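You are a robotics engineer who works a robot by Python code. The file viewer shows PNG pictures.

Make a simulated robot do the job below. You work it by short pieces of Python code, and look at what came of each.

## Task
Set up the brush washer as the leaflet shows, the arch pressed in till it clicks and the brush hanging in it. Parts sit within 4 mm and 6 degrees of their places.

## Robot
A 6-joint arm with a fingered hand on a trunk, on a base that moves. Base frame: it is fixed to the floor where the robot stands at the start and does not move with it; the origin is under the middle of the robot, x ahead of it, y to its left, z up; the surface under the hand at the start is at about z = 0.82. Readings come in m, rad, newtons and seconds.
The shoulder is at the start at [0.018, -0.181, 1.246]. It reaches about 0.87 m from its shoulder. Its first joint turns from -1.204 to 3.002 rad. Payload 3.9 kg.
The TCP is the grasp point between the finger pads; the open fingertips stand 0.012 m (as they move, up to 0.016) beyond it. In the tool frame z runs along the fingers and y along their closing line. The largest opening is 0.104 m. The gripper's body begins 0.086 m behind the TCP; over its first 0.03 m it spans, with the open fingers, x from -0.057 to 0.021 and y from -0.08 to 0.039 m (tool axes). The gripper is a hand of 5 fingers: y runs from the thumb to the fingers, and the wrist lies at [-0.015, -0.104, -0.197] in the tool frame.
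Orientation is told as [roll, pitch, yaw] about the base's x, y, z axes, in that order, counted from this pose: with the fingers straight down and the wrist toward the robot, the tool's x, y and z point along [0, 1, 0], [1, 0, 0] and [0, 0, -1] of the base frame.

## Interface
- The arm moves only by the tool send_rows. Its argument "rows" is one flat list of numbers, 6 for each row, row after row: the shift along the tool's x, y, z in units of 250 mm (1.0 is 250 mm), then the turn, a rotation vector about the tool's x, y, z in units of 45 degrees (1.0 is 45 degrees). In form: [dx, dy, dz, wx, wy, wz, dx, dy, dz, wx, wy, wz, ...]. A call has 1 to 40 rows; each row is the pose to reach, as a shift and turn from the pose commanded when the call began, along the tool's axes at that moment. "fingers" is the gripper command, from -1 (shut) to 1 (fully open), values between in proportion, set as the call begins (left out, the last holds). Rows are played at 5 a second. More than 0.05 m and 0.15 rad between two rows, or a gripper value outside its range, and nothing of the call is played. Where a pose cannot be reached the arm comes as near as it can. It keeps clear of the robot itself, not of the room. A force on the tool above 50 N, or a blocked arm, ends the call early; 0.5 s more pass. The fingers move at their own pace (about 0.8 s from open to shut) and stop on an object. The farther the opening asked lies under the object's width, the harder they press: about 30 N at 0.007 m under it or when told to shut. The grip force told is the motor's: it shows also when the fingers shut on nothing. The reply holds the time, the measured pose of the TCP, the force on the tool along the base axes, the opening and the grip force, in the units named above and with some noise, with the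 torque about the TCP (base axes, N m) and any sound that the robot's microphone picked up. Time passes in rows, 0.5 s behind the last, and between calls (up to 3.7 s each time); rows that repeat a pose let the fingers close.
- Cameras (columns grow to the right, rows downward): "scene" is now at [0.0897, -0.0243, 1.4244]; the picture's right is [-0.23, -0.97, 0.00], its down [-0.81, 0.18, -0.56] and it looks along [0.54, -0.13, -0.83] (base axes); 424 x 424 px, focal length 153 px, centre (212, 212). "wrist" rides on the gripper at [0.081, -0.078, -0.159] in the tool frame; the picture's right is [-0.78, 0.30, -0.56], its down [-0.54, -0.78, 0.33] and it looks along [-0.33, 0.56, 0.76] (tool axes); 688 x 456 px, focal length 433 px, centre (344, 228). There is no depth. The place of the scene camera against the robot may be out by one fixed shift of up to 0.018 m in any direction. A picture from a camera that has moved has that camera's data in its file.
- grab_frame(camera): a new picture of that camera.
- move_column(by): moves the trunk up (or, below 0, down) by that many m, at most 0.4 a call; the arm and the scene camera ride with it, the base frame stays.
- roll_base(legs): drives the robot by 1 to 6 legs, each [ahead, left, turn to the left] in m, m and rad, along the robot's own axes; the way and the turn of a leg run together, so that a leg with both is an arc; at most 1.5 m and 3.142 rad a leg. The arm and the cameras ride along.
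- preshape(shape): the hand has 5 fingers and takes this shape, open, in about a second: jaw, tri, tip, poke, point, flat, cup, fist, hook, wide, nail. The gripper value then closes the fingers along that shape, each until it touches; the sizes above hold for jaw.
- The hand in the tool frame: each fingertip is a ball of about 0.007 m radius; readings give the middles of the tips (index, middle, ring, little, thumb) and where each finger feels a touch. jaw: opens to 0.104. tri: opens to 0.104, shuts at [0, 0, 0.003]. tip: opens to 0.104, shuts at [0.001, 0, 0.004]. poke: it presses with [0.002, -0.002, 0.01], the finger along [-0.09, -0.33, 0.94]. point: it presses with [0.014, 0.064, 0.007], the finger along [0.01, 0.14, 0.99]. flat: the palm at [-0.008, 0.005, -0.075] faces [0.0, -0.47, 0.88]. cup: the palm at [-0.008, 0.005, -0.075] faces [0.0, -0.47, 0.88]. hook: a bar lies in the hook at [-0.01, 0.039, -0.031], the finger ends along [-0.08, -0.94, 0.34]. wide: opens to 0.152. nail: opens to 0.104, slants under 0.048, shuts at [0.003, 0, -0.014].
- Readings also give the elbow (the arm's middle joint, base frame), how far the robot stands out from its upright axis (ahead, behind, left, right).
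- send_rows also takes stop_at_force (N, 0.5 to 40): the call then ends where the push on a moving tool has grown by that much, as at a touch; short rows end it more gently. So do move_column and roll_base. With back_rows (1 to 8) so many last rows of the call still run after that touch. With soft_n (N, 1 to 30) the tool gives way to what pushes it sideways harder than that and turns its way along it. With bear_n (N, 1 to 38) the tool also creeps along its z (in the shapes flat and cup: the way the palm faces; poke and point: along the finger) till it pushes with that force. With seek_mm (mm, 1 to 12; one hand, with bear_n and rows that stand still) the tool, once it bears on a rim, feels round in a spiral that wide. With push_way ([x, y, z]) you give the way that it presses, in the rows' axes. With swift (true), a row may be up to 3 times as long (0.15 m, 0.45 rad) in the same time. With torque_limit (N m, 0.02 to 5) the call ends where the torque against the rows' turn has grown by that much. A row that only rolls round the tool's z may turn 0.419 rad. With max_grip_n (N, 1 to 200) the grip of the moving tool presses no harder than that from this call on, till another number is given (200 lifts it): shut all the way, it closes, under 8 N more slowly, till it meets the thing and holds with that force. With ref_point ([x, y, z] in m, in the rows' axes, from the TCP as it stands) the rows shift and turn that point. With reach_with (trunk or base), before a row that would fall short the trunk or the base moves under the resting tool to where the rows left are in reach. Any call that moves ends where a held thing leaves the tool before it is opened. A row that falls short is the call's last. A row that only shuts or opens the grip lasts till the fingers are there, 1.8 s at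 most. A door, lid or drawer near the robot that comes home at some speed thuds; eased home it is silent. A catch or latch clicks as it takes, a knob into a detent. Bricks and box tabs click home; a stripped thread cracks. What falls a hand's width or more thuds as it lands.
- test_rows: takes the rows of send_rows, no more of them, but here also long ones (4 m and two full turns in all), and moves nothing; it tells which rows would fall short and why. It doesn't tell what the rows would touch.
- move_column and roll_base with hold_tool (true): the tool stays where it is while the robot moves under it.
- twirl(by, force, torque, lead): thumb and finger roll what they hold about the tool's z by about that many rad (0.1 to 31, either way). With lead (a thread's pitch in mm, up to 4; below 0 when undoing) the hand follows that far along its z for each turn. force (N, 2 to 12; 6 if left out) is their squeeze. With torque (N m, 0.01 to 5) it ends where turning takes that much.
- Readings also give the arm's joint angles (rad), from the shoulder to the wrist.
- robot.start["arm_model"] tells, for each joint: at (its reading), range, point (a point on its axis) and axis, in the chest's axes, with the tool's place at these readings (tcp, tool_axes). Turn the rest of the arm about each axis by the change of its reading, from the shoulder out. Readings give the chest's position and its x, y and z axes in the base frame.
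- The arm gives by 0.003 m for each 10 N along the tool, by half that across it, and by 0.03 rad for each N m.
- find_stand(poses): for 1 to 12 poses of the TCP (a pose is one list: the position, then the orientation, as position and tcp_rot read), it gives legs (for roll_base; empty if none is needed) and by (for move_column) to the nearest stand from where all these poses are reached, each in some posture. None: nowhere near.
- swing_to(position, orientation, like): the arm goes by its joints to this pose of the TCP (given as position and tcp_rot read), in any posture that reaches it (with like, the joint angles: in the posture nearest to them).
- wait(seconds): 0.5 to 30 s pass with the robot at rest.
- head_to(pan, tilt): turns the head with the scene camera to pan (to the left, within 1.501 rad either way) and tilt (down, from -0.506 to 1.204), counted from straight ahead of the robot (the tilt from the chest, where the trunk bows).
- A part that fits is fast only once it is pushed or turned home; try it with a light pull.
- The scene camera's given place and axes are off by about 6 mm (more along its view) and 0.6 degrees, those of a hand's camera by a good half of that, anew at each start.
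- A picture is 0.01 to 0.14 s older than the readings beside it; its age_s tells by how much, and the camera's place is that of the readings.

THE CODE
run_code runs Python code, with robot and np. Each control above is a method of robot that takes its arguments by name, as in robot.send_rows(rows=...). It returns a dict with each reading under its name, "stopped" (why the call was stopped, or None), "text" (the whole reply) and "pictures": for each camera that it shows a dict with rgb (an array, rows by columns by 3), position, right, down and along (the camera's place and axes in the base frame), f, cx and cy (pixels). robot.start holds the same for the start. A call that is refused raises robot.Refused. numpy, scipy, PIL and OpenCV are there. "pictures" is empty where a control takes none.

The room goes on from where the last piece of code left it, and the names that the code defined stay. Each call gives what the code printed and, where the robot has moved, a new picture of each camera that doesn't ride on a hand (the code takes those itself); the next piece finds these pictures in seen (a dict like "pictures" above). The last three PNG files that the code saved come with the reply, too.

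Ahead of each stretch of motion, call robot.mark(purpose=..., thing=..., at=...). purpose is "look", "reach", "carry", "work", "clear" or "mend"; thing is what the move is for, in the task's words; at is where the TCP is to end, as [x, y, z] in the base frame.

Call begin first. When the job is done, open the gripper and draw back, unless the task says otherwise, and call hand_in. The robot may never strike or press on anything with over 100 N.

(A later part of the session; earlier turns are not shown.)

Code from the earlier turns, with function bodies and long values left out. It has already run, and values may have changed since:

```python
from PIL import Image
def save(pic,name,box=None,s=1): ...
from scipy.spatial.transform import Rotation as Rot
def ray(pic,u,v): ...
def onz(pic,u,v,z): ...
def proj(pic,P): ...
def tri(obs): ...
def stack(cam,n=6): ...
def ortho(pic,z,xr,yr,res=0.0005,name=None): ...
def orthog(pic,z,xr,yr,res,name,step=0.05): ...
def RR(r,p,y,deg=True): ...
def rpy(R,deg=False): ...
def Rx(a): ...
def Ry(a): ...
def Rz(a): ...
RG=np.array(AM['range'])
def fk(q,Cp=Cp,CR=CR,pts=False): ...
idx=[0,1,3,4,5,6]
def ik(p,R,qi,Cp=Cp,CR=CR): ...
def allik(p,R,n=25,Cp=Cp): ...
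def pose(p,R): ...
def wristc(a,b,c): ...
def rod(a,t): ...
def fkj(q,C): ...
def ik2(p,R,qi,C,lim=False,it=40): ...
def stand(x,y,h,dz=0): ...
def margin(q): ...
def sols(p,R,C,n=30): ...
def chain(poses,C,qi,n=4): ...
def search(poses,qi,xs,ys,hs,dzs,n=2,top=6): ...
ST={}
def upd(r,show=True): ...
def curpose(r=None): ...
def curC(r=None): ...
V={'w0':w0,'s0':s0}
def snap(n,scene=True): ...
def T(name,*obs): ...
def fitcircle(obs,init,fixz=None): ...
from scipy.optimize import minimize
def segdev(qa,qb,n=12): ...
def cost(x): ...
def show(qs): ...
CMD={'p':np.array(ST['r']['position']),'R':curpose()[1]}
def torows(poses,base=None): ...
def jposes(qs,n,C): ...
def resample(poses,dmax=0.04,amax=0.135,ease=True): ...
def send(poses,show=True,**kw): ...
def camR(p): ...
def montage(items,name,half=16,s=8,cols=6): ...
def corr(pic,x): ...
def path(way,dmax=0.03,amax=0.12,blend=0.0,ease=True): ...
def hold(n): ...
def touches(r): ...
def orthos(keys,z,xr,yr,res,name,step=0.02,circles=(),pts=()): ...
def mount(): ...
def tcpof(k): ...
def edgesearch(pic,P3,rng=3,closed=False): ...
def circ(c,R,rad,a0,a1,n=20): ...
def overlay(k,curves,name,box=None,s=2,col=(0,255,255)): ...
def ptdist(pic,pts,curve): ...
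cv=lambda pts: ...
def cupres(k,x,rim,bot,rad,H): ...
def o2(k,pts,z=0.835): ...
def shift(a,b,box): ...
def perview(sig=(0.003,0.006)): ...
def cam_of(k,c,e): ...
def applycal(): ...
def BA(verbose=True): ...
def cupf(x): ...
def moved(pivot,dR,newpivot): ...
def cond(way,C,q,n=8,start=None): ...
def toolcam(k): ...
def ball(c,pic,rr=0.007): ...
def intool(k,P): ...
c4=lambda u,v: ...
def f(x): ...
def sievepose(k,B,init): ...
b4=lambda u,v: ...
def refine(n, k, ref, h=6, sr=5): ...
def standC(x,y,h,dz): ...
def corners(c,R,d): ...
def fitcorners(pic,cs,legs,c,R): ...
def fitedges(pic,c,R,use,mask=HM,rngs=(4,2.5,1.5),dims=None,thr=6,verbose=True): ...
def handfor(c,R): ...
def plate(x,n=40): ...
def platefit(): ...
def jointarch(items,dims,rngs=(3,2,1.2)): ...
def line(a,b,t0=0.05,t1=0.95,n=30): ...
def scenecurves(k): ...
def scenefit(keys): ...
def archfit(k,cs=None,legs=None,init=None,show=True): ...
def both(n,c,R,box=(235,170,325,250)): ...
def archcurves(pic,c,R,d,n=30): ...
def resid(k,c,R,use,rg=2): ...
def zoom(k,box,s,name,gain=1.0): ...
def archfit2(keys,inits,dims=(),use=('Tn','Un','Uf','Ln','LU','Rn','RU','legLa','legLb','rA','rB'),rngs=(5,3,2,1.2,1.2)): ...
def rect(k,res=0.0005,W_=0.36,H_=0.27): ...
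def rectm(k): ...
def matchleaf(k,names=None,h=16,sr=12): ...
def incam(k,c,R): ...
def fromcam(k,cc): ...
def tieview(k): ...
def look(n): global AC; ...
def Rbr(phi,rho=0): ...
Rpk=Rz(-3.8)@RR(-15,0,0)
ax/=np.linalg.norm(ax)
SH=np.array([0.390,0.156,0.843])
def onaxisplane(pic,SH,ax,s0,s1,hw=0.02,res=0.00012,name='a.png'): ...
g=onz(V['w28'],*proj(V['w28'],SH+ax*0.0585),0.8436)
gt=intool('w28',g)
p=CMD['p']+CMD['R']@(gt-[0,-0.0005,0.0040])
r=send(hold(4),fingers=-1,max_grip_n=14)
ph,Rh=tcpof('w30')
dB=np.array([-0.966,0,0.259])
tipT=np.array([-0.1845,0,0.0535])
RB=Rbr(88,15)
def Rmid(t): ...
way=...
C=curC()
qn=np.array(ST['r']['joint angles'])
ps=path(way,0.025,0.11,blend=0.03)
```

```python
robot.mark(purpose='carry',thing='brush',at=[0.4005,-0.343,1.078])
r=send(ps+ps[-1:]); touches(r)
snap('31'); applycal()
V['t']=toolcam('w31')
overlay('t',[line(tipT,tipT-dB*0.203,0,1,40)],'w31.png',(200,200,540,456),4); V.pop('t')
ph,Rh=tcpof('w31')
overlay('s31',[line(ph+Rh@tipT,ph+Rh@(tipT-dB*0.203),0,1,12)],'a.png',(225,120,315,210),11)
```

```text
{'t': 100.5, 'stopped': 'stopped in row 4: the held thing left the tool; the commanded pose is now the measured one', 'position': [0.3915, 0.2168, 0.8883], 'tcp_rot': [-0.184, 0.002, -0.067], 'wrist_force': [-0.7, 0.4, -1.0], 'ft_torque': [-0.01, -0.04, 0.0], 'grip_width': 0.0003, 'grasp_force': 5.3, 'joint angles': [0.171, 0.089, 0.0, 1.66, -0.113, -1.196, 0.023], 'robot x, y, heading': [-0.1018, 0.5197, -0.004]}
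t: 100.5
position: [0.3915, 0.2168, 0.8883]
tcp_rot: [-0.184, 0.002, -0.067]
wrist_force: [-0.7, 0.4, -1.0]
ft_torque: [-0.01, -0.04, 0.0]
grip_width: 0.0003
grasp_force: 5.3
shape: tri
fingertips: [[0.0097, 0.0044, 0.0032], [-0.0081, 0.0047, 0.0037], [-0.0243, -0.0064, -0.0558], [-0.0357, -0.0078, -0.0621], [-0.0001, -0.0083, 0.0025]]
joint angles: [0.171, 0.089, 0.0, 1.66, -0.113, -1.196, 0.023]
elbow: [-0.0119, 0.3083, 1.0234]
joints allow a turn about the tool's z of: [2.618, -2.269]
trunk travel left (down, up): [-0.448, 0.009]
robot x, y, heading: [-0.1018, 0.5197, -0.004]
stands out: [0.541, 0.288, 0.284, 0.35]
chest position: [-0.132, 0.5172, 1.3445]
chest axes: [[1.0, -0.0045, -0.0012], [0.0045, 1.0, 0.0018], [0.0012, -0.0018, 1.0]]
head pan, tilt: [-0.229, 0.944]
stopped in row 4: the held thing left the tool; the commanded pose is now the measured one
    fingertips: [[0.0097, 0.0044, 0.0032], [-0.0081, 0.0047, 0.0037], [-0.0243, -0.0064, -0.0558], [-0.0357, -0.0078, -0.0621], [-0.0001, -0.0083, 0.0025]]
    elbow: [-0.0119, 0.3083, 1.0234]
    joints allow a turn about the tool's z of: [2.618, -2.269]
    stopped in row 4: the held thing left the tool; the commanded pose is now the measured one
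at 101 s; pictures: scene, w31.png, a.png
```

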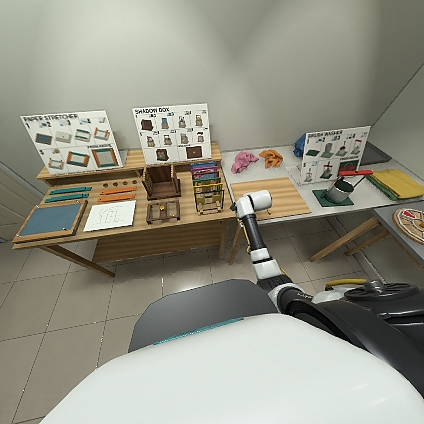

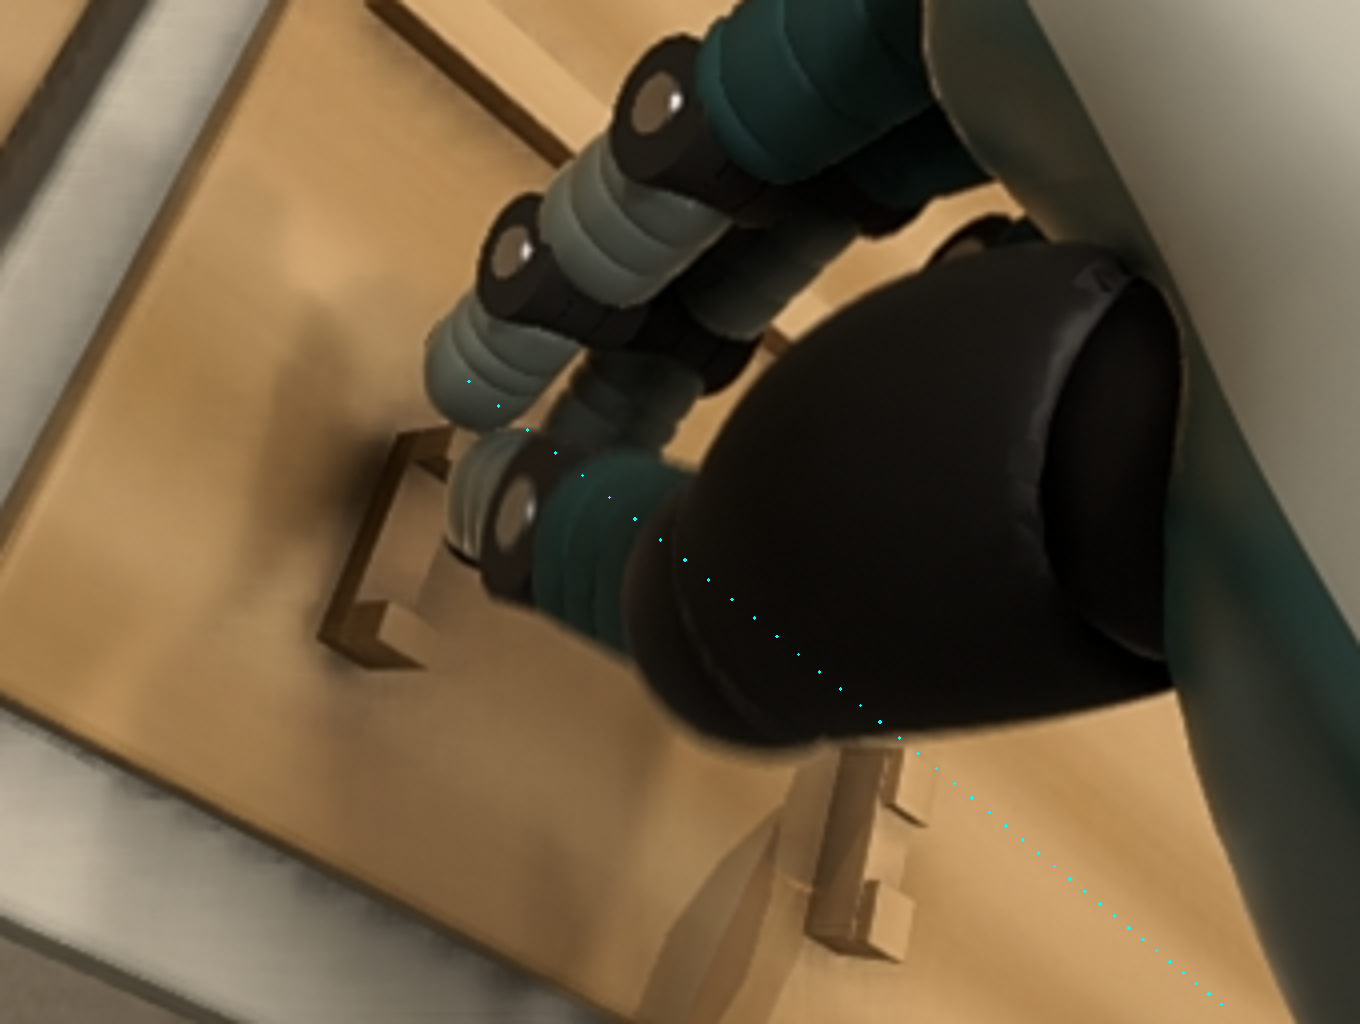

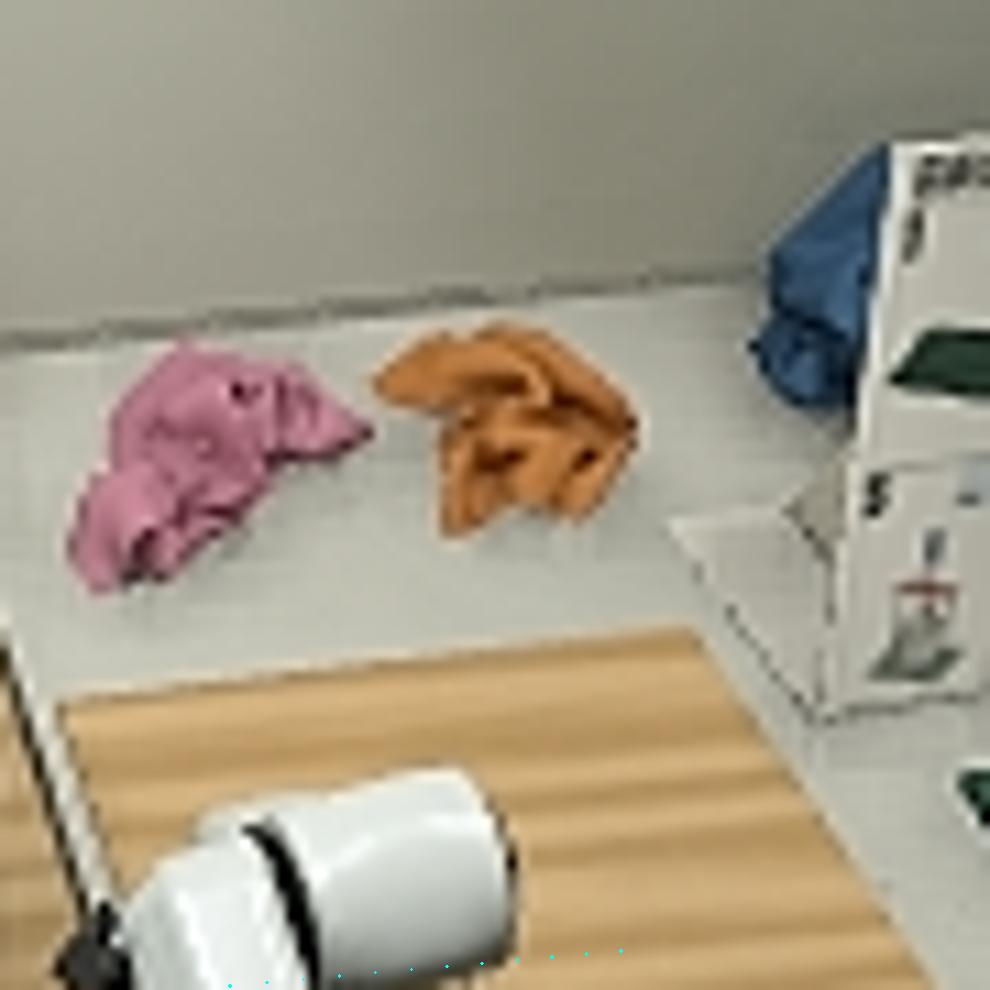

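```python
save(V['w31'],'w31.png',s=2)
r=robot.grab_frame(camera='wrist'); print(r['text'])
snap('32'); applycal(); save(V['w32'],'w32.png',s=2); save(V['s32'],'a.png',(170,170,370,330),7)
```

```text
taken
at 102 s; pictures: w31.png, w32.png, a.png
```

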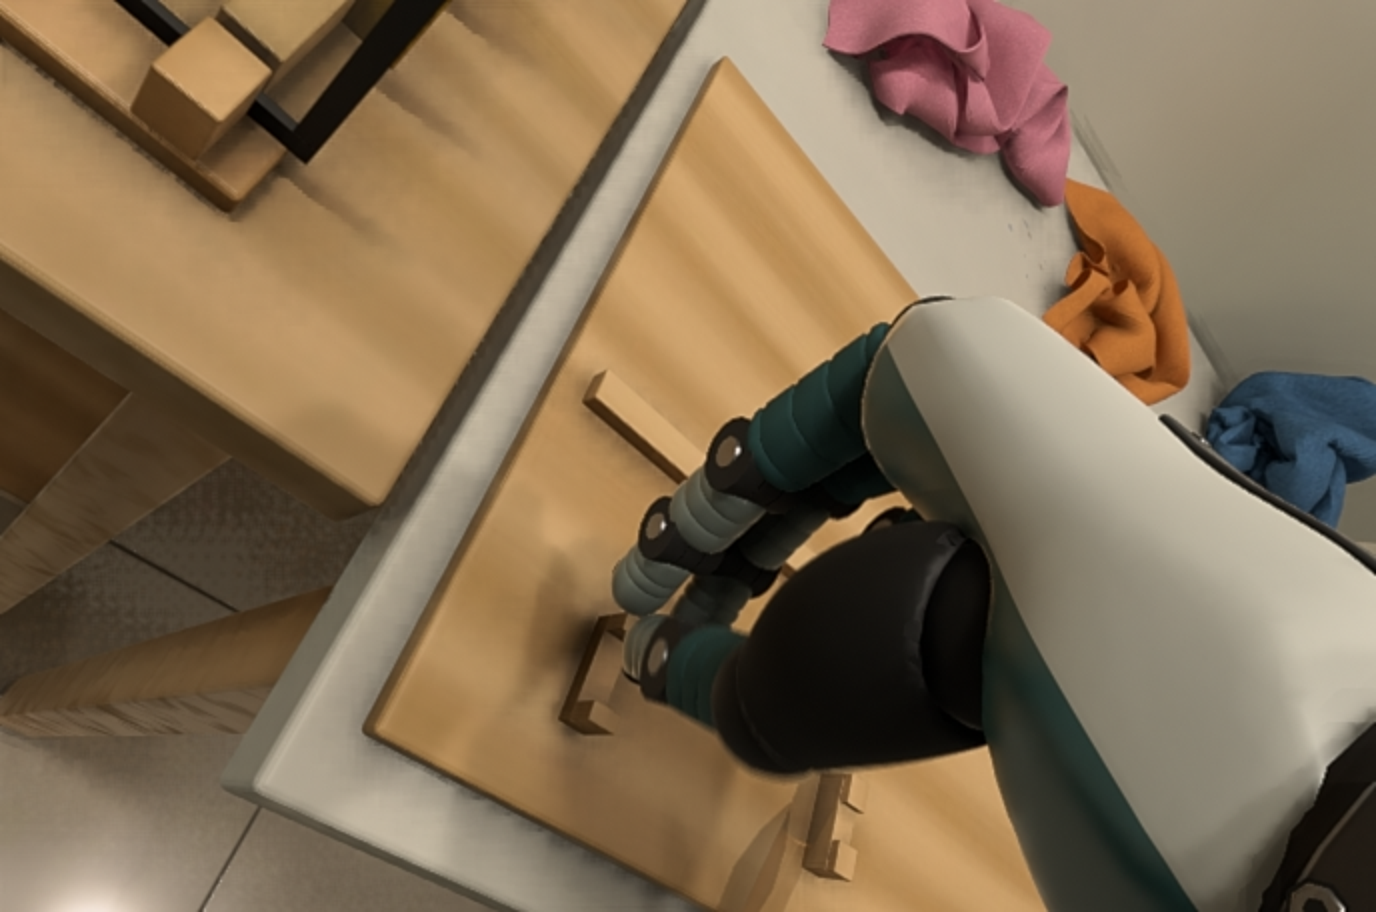

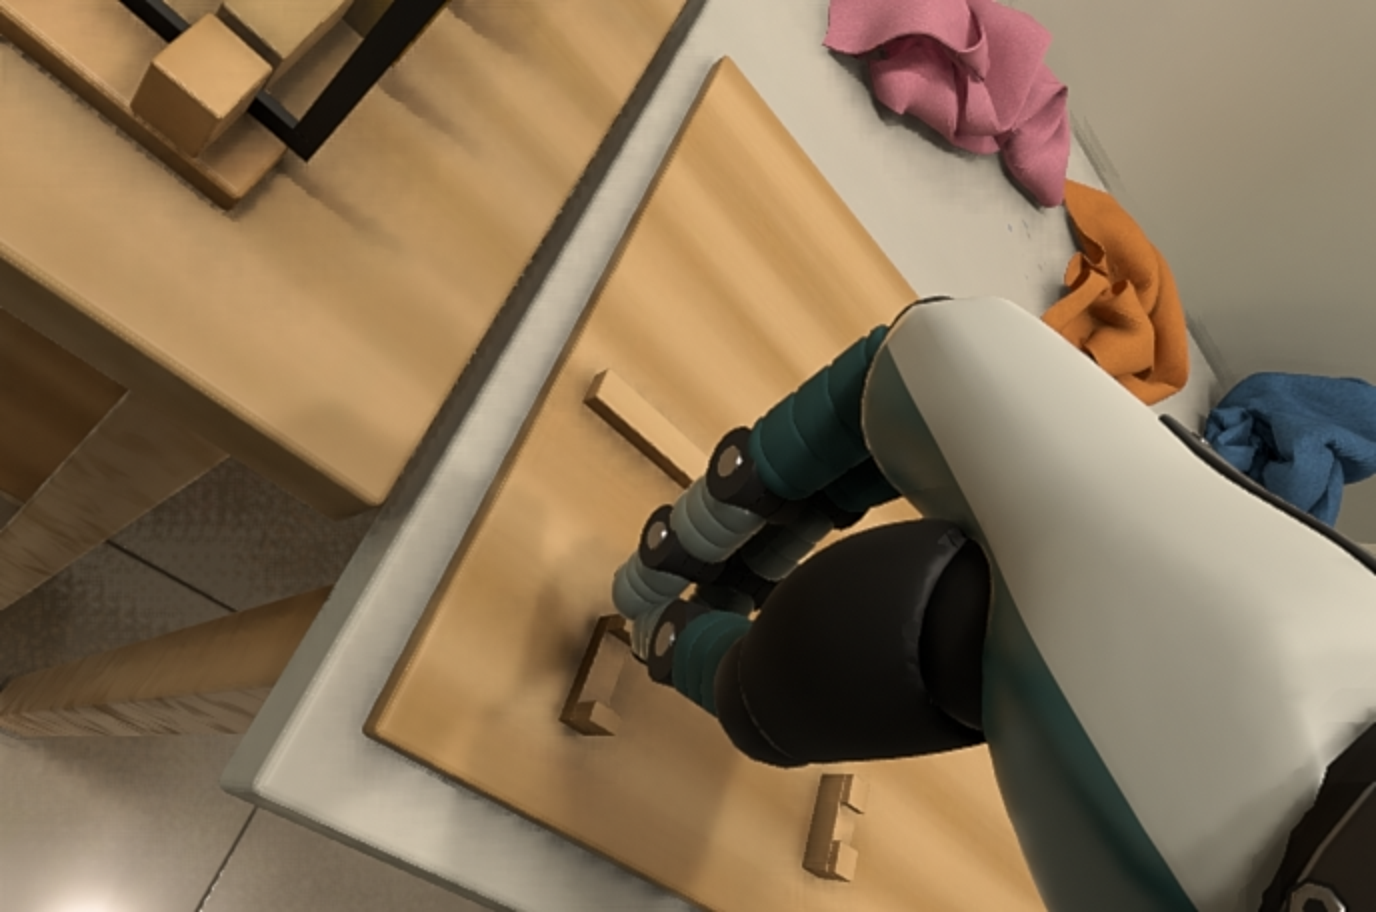

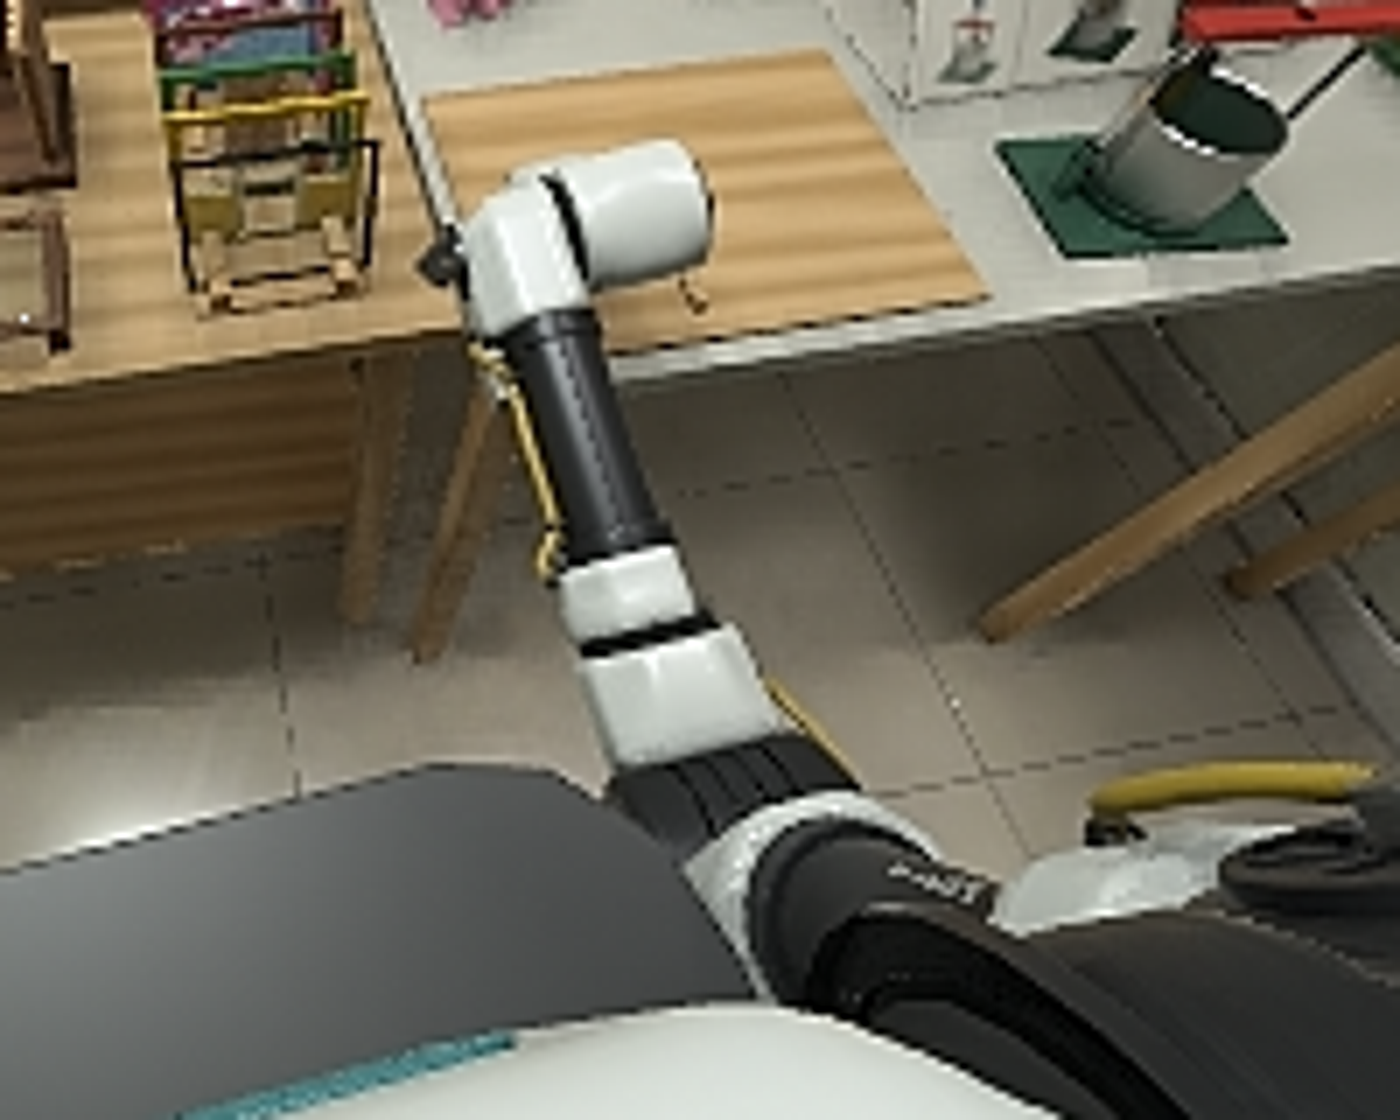

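```python
save(V['s32'],'a.png',None,3.3)
d=np.abs(V['s32']['rgb']-V['s31']['rgb']).max(2); Image.fromarray(np.clip(d*5,0,255).astype(np.uint8)).resize((1272,1272),Image.NEAREST).save('b.png')
save(V['s31'],'c.png',(170,170,370,330),7)
```

```text
at 102 s; pictures: a.png, b.png, c.png
```

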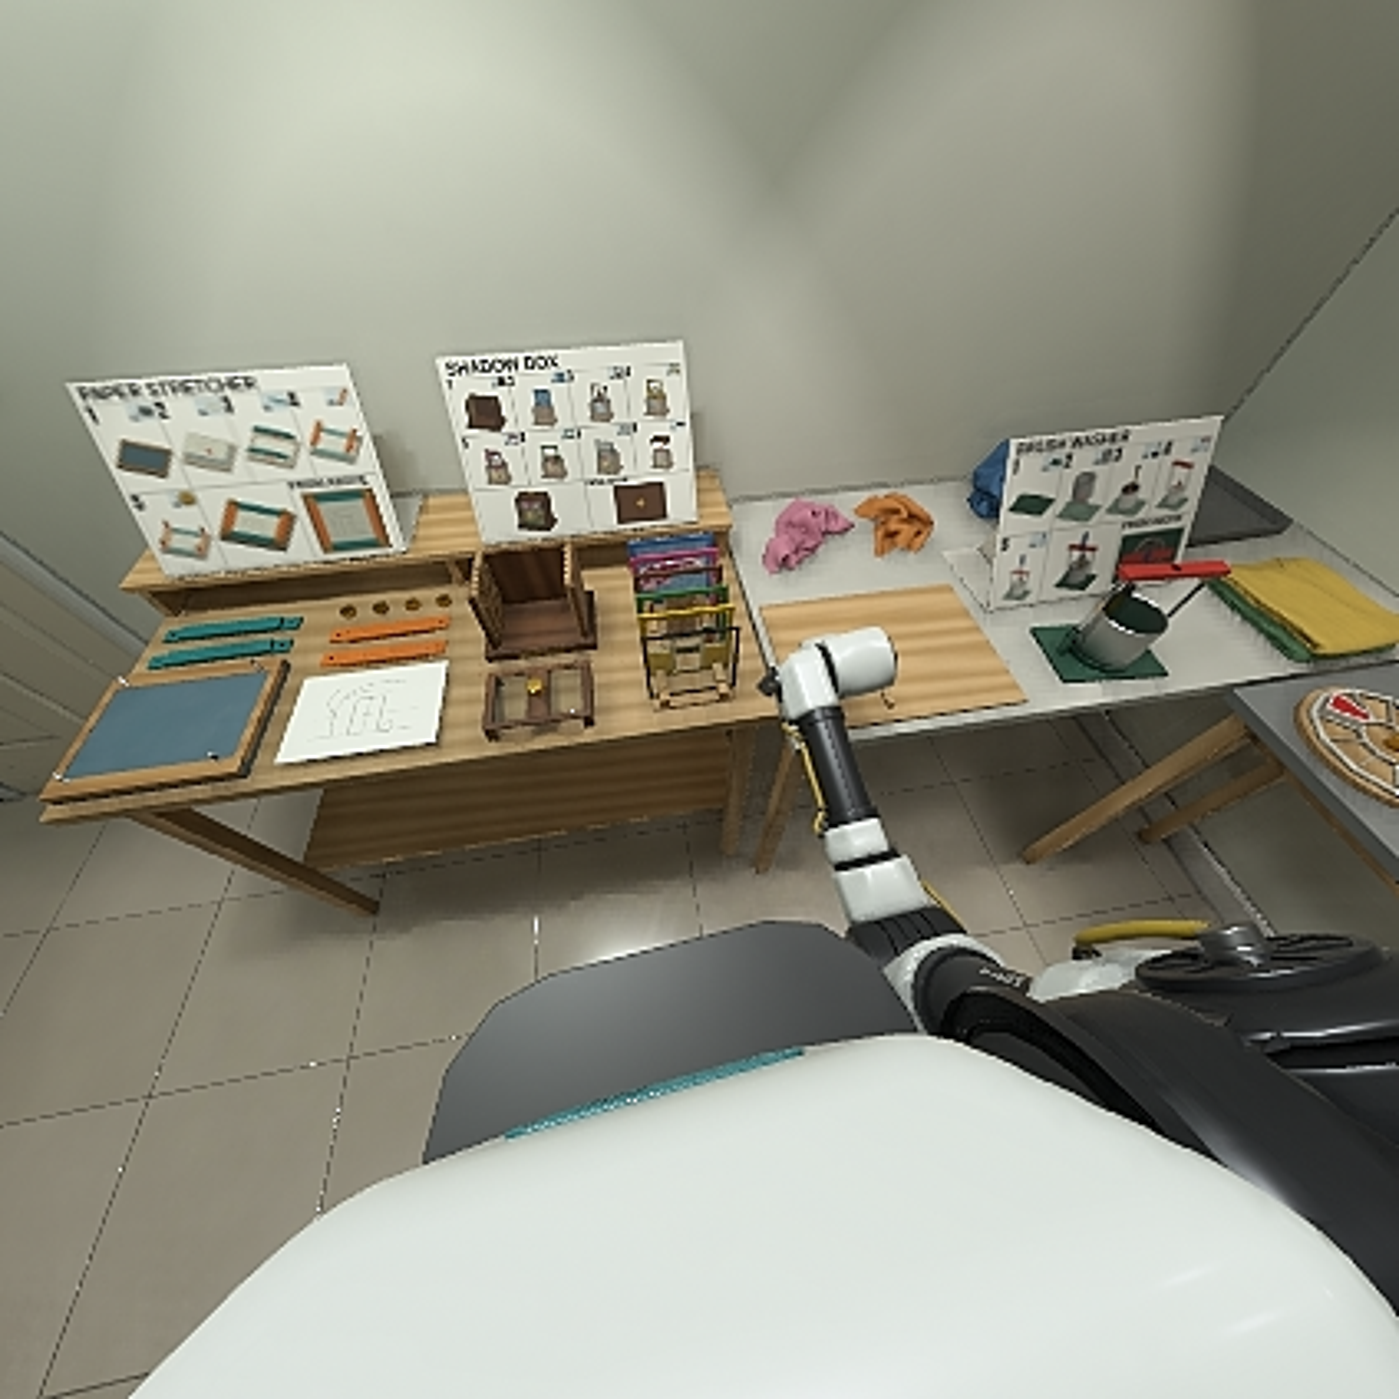

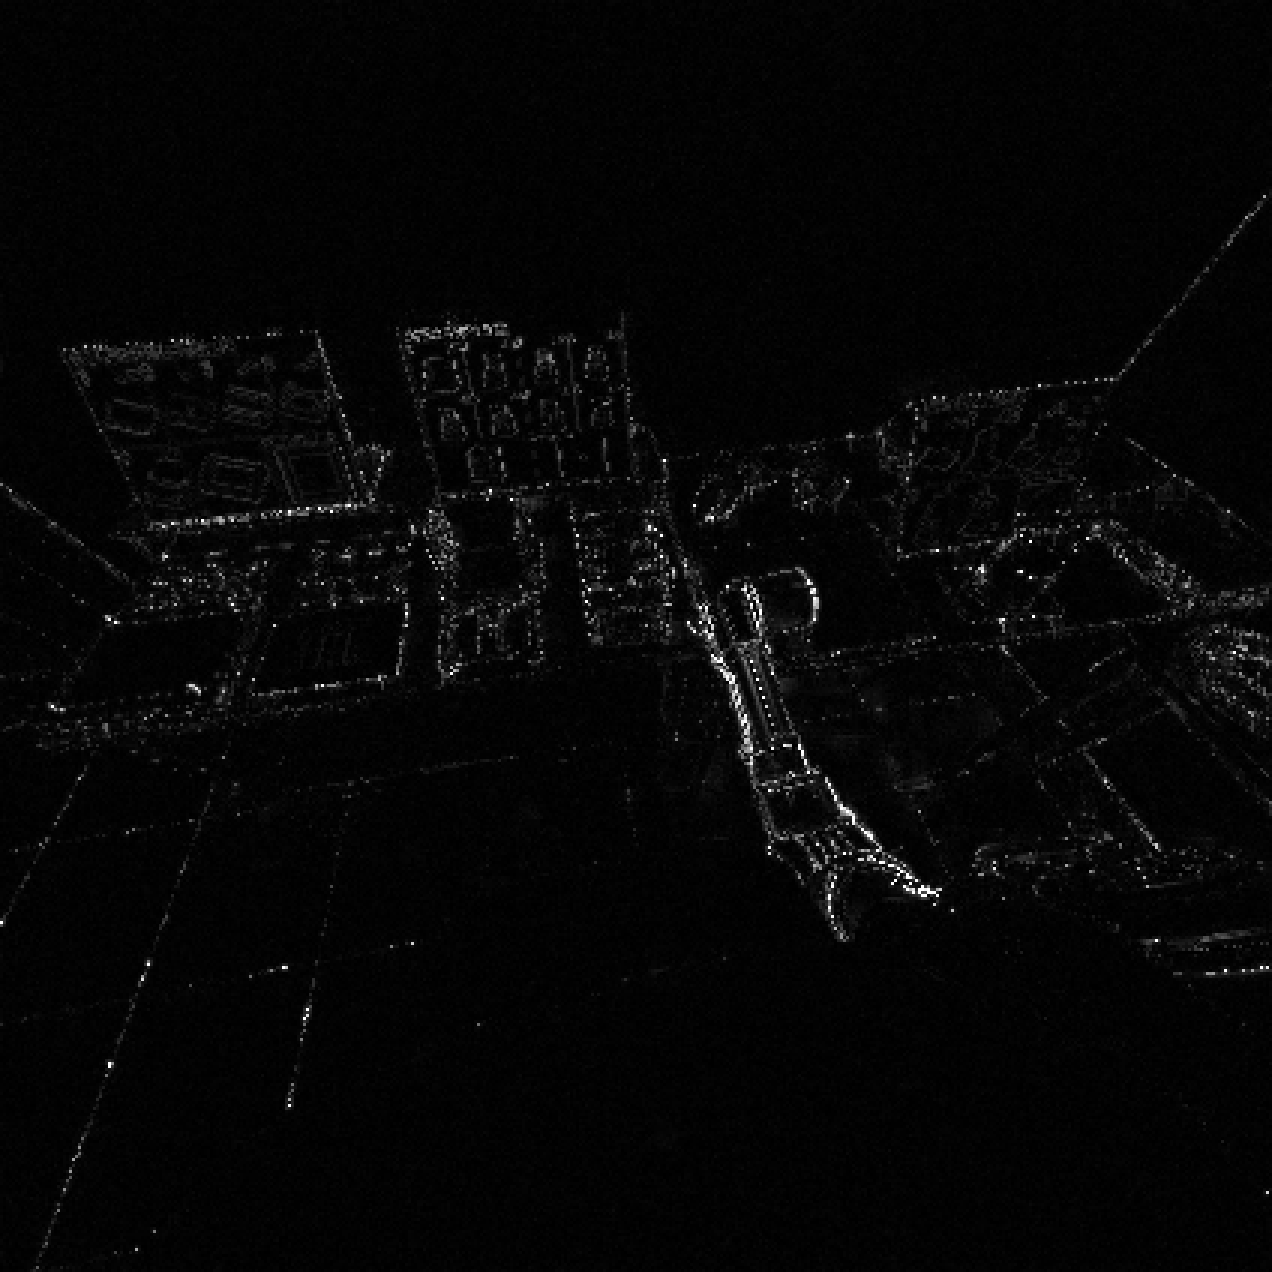

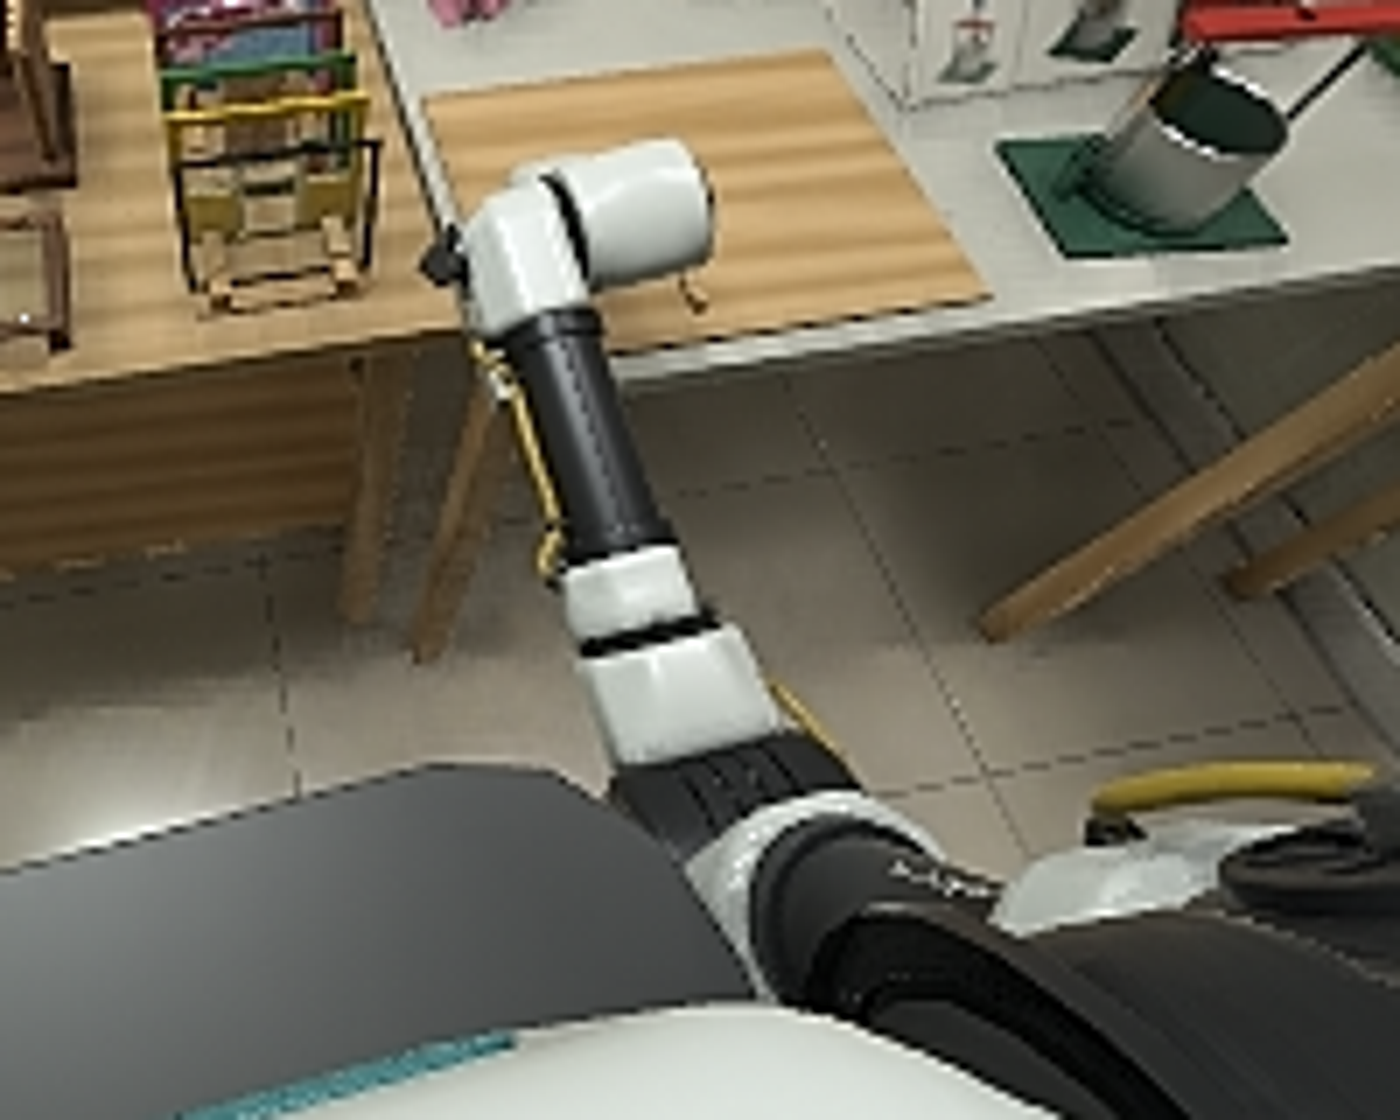

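```python
robot.mark(purpose='mend',thing='brush',at=list(ST['r']['position']))
r=upd(robot.wait(seconds=0.5),False); print(r['text'])
for uv in [(396,403),(372,455)]:
    o,d_=ray(V['w31'],*uv); print(o,d_,[ (o+d_*t).round(3) for t in (0.12,0.16,0.2,0.25)])
a=np.asarray(V['w31']['rgb'])-np.asarray(V['w32']['rgb']); save(dict(rgb=np.clip(128+a*4,0,255)),'a.png',None,2)
snap('33'); applycal()
orthog(V['s33'],0.01,(-0.2,0.9),(-0.6,0.8),0.0012,'floor.png',step=0.1)
```

```text
t: 102.4
position: [0.3918, 0.2159, 0.888]
tcp_rot: [-0.186, 0.002, -0.067]
wrist_force: [-0.7, 0.0, -0.1]
mean force: [-0.33, 0.21, 0.32]
ft_torque: [0.01, 0.0, 0.01]
grip_width: 0.0003
grasp_force: 14.5
shape: tri
fingertips: [[0.008, 0.0018, 0.0039], [-0.01, 0.0015, 0.0027], [-0.0251, -0.0047, -0.0657], [-0.0371, -0.0049, -0.0713], [0.0, -0.004, 0.0021]]
joint angles: [0.171, 0.087, 0.0, 1.656, -0.119, -1.192, 0.021]
elbow: [-0.0093, 0.3092, 1.0278]
trunk travel left (down, up): [-0.448, 0.009]
robot x, y, heading: [-0.1018, 0.5197, -0.004]
stands out: [0.54, 0.288, 0.284, 0.349]
chest position: [-0.1316, 0.5182, 1.3445]
chest axes: [[1.0, -0.0044, -0.0011], [0.0044, 1.0, 0.0023], [0.0011, -0.0023, 1.0]]
head pan, tilt: [-0.229, 0.944]
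[0.321  0.3323 1.0303] [ 0.2069 -0.742  -0.6376] [array([0.346, 0.243, 0.954]), array([0.354, 0.214, 0.928]), array([0.362, 0.184, 0.903]), array([0.373, 0.147, 0.871])]
[0.321  0.3323 1.0303] [ 0.0997 -0.7359 -0.6697] [array([0.333, 0.244, 0.95 ]), array([0.337, 0.215, 0.923]), array([0.341, 0.185, 0.896]), array([0.346, 0.148, 0.863])]
at 102 s; pictures: scene, a.png, floor.png
```

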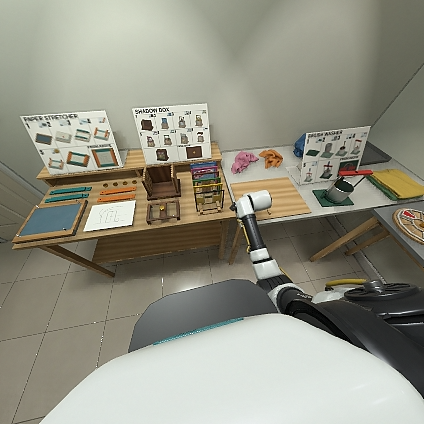

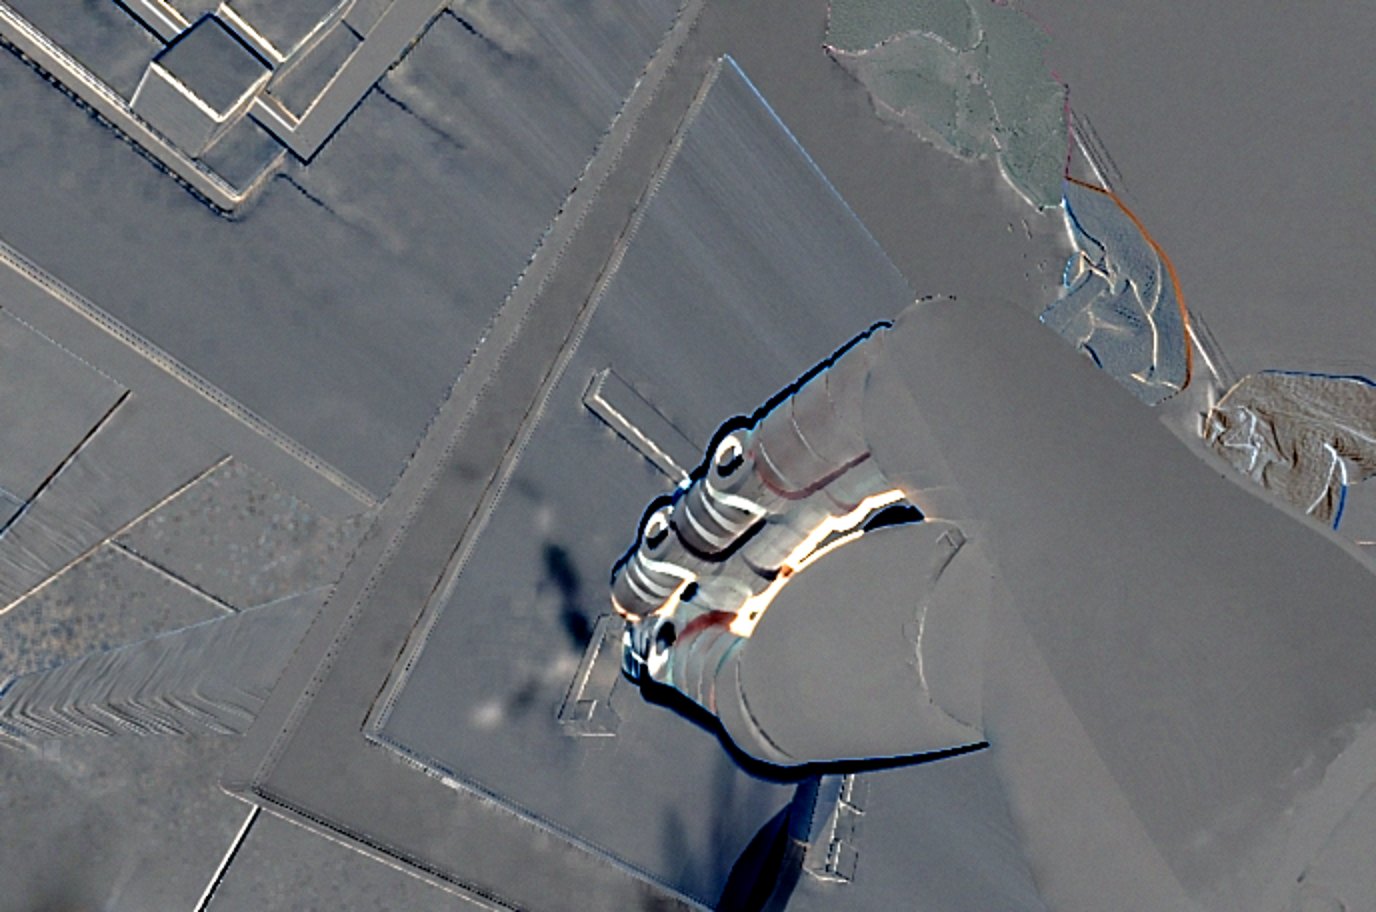

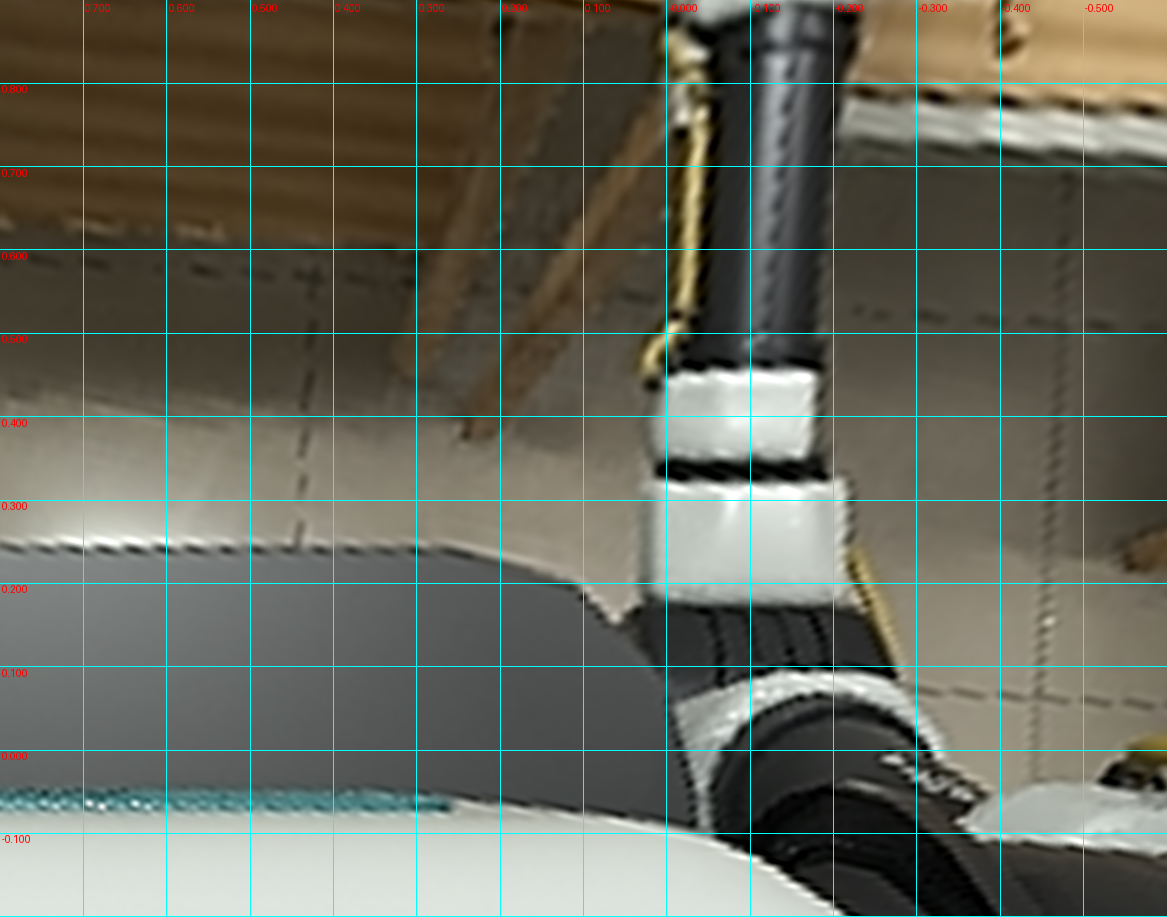

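```python
for z in (0.015,0.04,0.08,0.15,0.25):
    for name,R in (('p0',RR(0,0,0)),('p-30',RR(0,-30,0)),('p+20',RR(0,20,0)),('p-15y-45',RR(0,-15,-45)),('p-15y-90',RR(0,-15,-90))):
        print(z,name,robot.find_stand(poses=[pose([0.15,0.0,z],R)])['text'].replace('\n',' '))
rng=np.random.default_rng(0); best=(9,)
def low(x):
    q=np.zeros(7);q[idx]=x; return fkj(q,(np.array([0,0,0.]),np.eye(3)))[0][2]
for k in range(10):
    s=minimize(low,rng.uniform(RG[idx,0],RG[idx,1]),bounds=list(map(tuple,RG[idx])))
    if s.fun<best[0]: best=(s.fun,s.x)
q=np.zeros(7);q[idx]=best[1]; print(best,fkj(q,(np.zeros(3),np.eye(3)))[:2])
```

```text
0.015 p0 legs: None by: None
0.015 p-30 legs: None by: None
0.015 p+20 legs: None by: None
0.015 p-15y-45 legs: None by: None
0.015 p-15y-90 legs: None by: None
0.04 p0 legs: None by: None
0.04 p-30 legs: None by: None
0.04 p+20 legs: None by: None
0.04 p-15y-45 legs: None by: None
0.04 p-15y-90 legs: None by: None
0.08 p0 legs: None by: None
0.08 p-30 legs: None by: None
0.08 p+20 legs: [[-0.075, -0.6, 0.0], [0.0, 0.0, 1.571]] by: -0.4
0.08 p-15y-45 legs: None by: None
0.08 p-15y-90 legs: None by: None
0.15 p0 legs: [[-0.075, -0.225, 0.0]] by: -0.4
0.15 p-30 legs: None by: None
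0.15 p+20 legs: [[0.0, -0.15, 0.0]] by: -0.4
0.15 p-15y-45 legs: [[0.0, -0.15, 0.0]] by: -0.4
0.15 p-15y-90 legs: [[0.075, -0.075, 0.0]] by: -0.4
0.25 p0 legs: [[0.0, -0.15, 0.0]] by: -0.4
0.25 p-30 legs: [[-0.075, -0.225, 0.0]] by: -0.4
0.25 p+20 legs: [[0.075, -0.075, 0.0]] by: -0.4
0.25 p-15y-45 legs: [[0.0, -0.075, 0.0]] by: -0.4
0.25 p-15y-90 legs: [[0.0, -0.075, 0.0]] by: -0.4
(np.float64(-0.8698651252777017), array([-0.0905, -0.0033,  0.3335,  1.5714,  0.0008, -1.9699])) (array([ 0.0393, -0.1772, -0.8699]), array([[-0.3758,  0.8597, -0.346 ],
       [ 0.9219,  0.3089, -0.2339],
       [-0.0942, -0.4069, -0.9086]]))
at 102 s; pictures: scene
```

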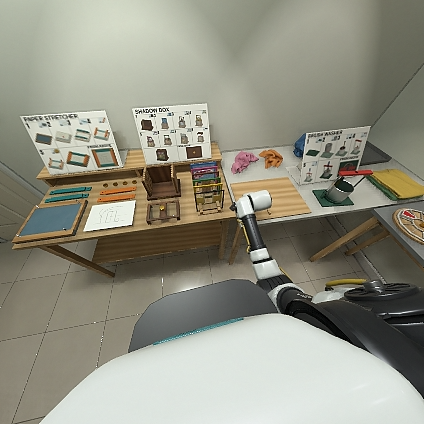

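```python
snap('34',True)
save(V['s34'],'/tmp/s34.png',None,2)
save(V['w34'],'/tmp/w34.png',None,1.5)
print({k:v for k,v in ST['r'].items() if k not in ('pictures','text')})
import inspect
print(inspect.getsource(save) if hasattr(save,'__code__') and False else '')
```

```text
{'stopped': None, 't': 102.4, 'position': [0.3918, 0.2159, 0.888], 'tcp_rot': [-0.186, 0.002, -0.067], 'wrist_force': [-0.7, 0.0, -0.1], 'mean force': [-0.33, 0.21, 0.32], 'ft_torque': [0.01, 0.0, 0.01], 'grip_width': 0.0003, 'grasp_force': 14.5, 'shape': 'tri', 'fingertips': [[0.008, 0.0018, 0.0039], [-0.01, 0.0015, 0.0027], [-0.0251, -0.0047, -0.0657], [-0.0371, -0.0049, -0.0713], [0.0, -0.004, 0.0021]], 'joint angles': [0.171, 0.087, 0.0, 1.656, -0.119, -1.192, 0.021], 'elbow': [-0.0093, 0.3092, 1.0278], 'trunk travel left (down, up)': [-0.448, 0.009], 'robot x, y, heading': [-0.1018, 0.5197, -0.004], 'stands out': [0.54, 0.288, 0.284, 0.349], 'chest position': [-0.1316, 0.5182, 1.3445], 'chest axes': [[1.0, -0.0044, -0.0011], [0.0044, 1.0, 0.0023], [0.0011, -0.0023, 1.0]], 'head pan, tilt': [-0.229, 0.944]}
at 102 s; pictures: s34.png, w34.png
```

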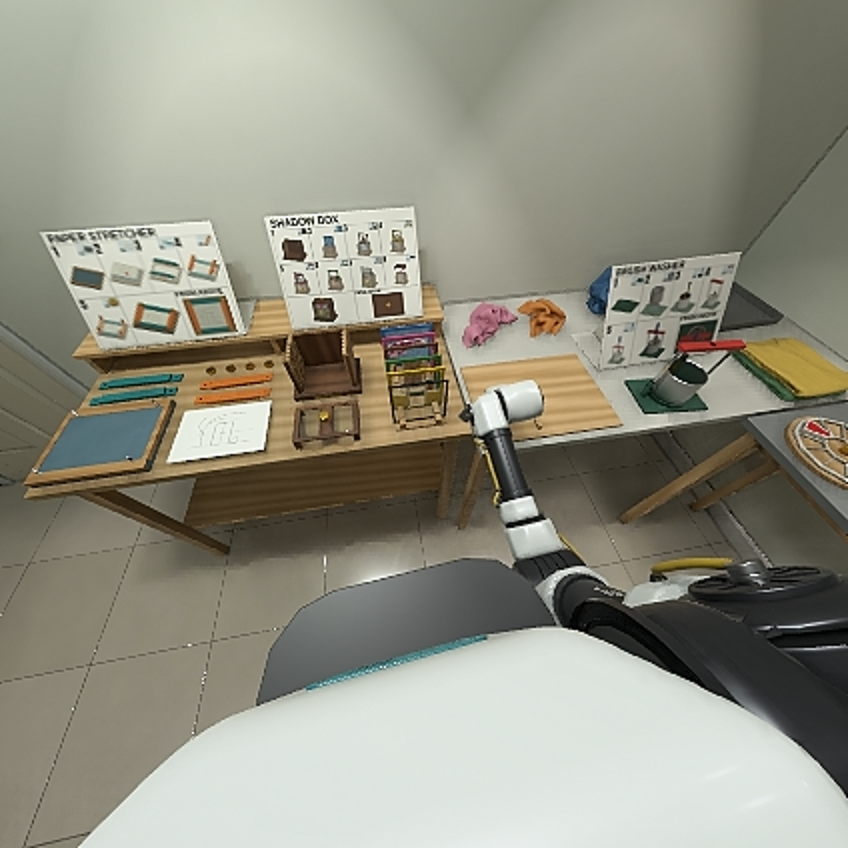

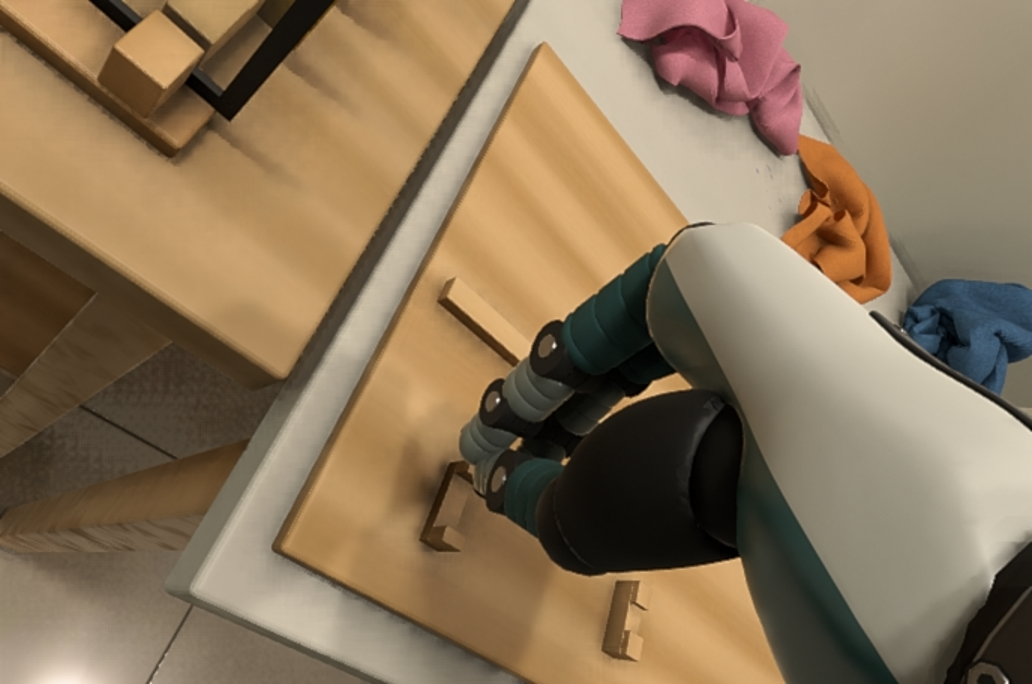

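```python
print(sorted(V.keys()))
ks=[k for k in V if k.startswith('w')]
print(ks[-8:])
save(V['w30'],'/tmp/a.png',None,1.3)
save(V['w31'],'/tmp/b.png',None,1.3)
save(V['w32'],'/tmp/c.png',None,1.3)
```

```text
['s0', 's1', 's10', 's11', 's12', 's14', 's15', 's16', 's19', 's2', 's20', 's21', 's22', 's23', 's24', 's25', 's26', 's27', 's28', 's3', 's31', 's32', 's33', 's34', 's5', 's6', 's6b', 's7', 's8', 's9', 'w0', 'w1', 'w10', 'w11', 'w12', 'w13', 'w14', 'w15', 'w16', 'w17', 'w18', 'w19', 'w2', 'w20', 'w21', 'w22', 'w23', 'w24', 'w25', 'w26', 'w27', 'w28', 'w29', 'w3', 'w30', 'w31', 'w32', 'w33', 'w34', 'w3a', 'w4', 'w5', 'w6', 'w6b', 'w7', 'w8', 'w9']
['w27', 'w28', 'w29', 'w30', 'w31', 'w32', 'w33', 'w34']
at 102 s; pictures: a.png, b.png, c.png
```

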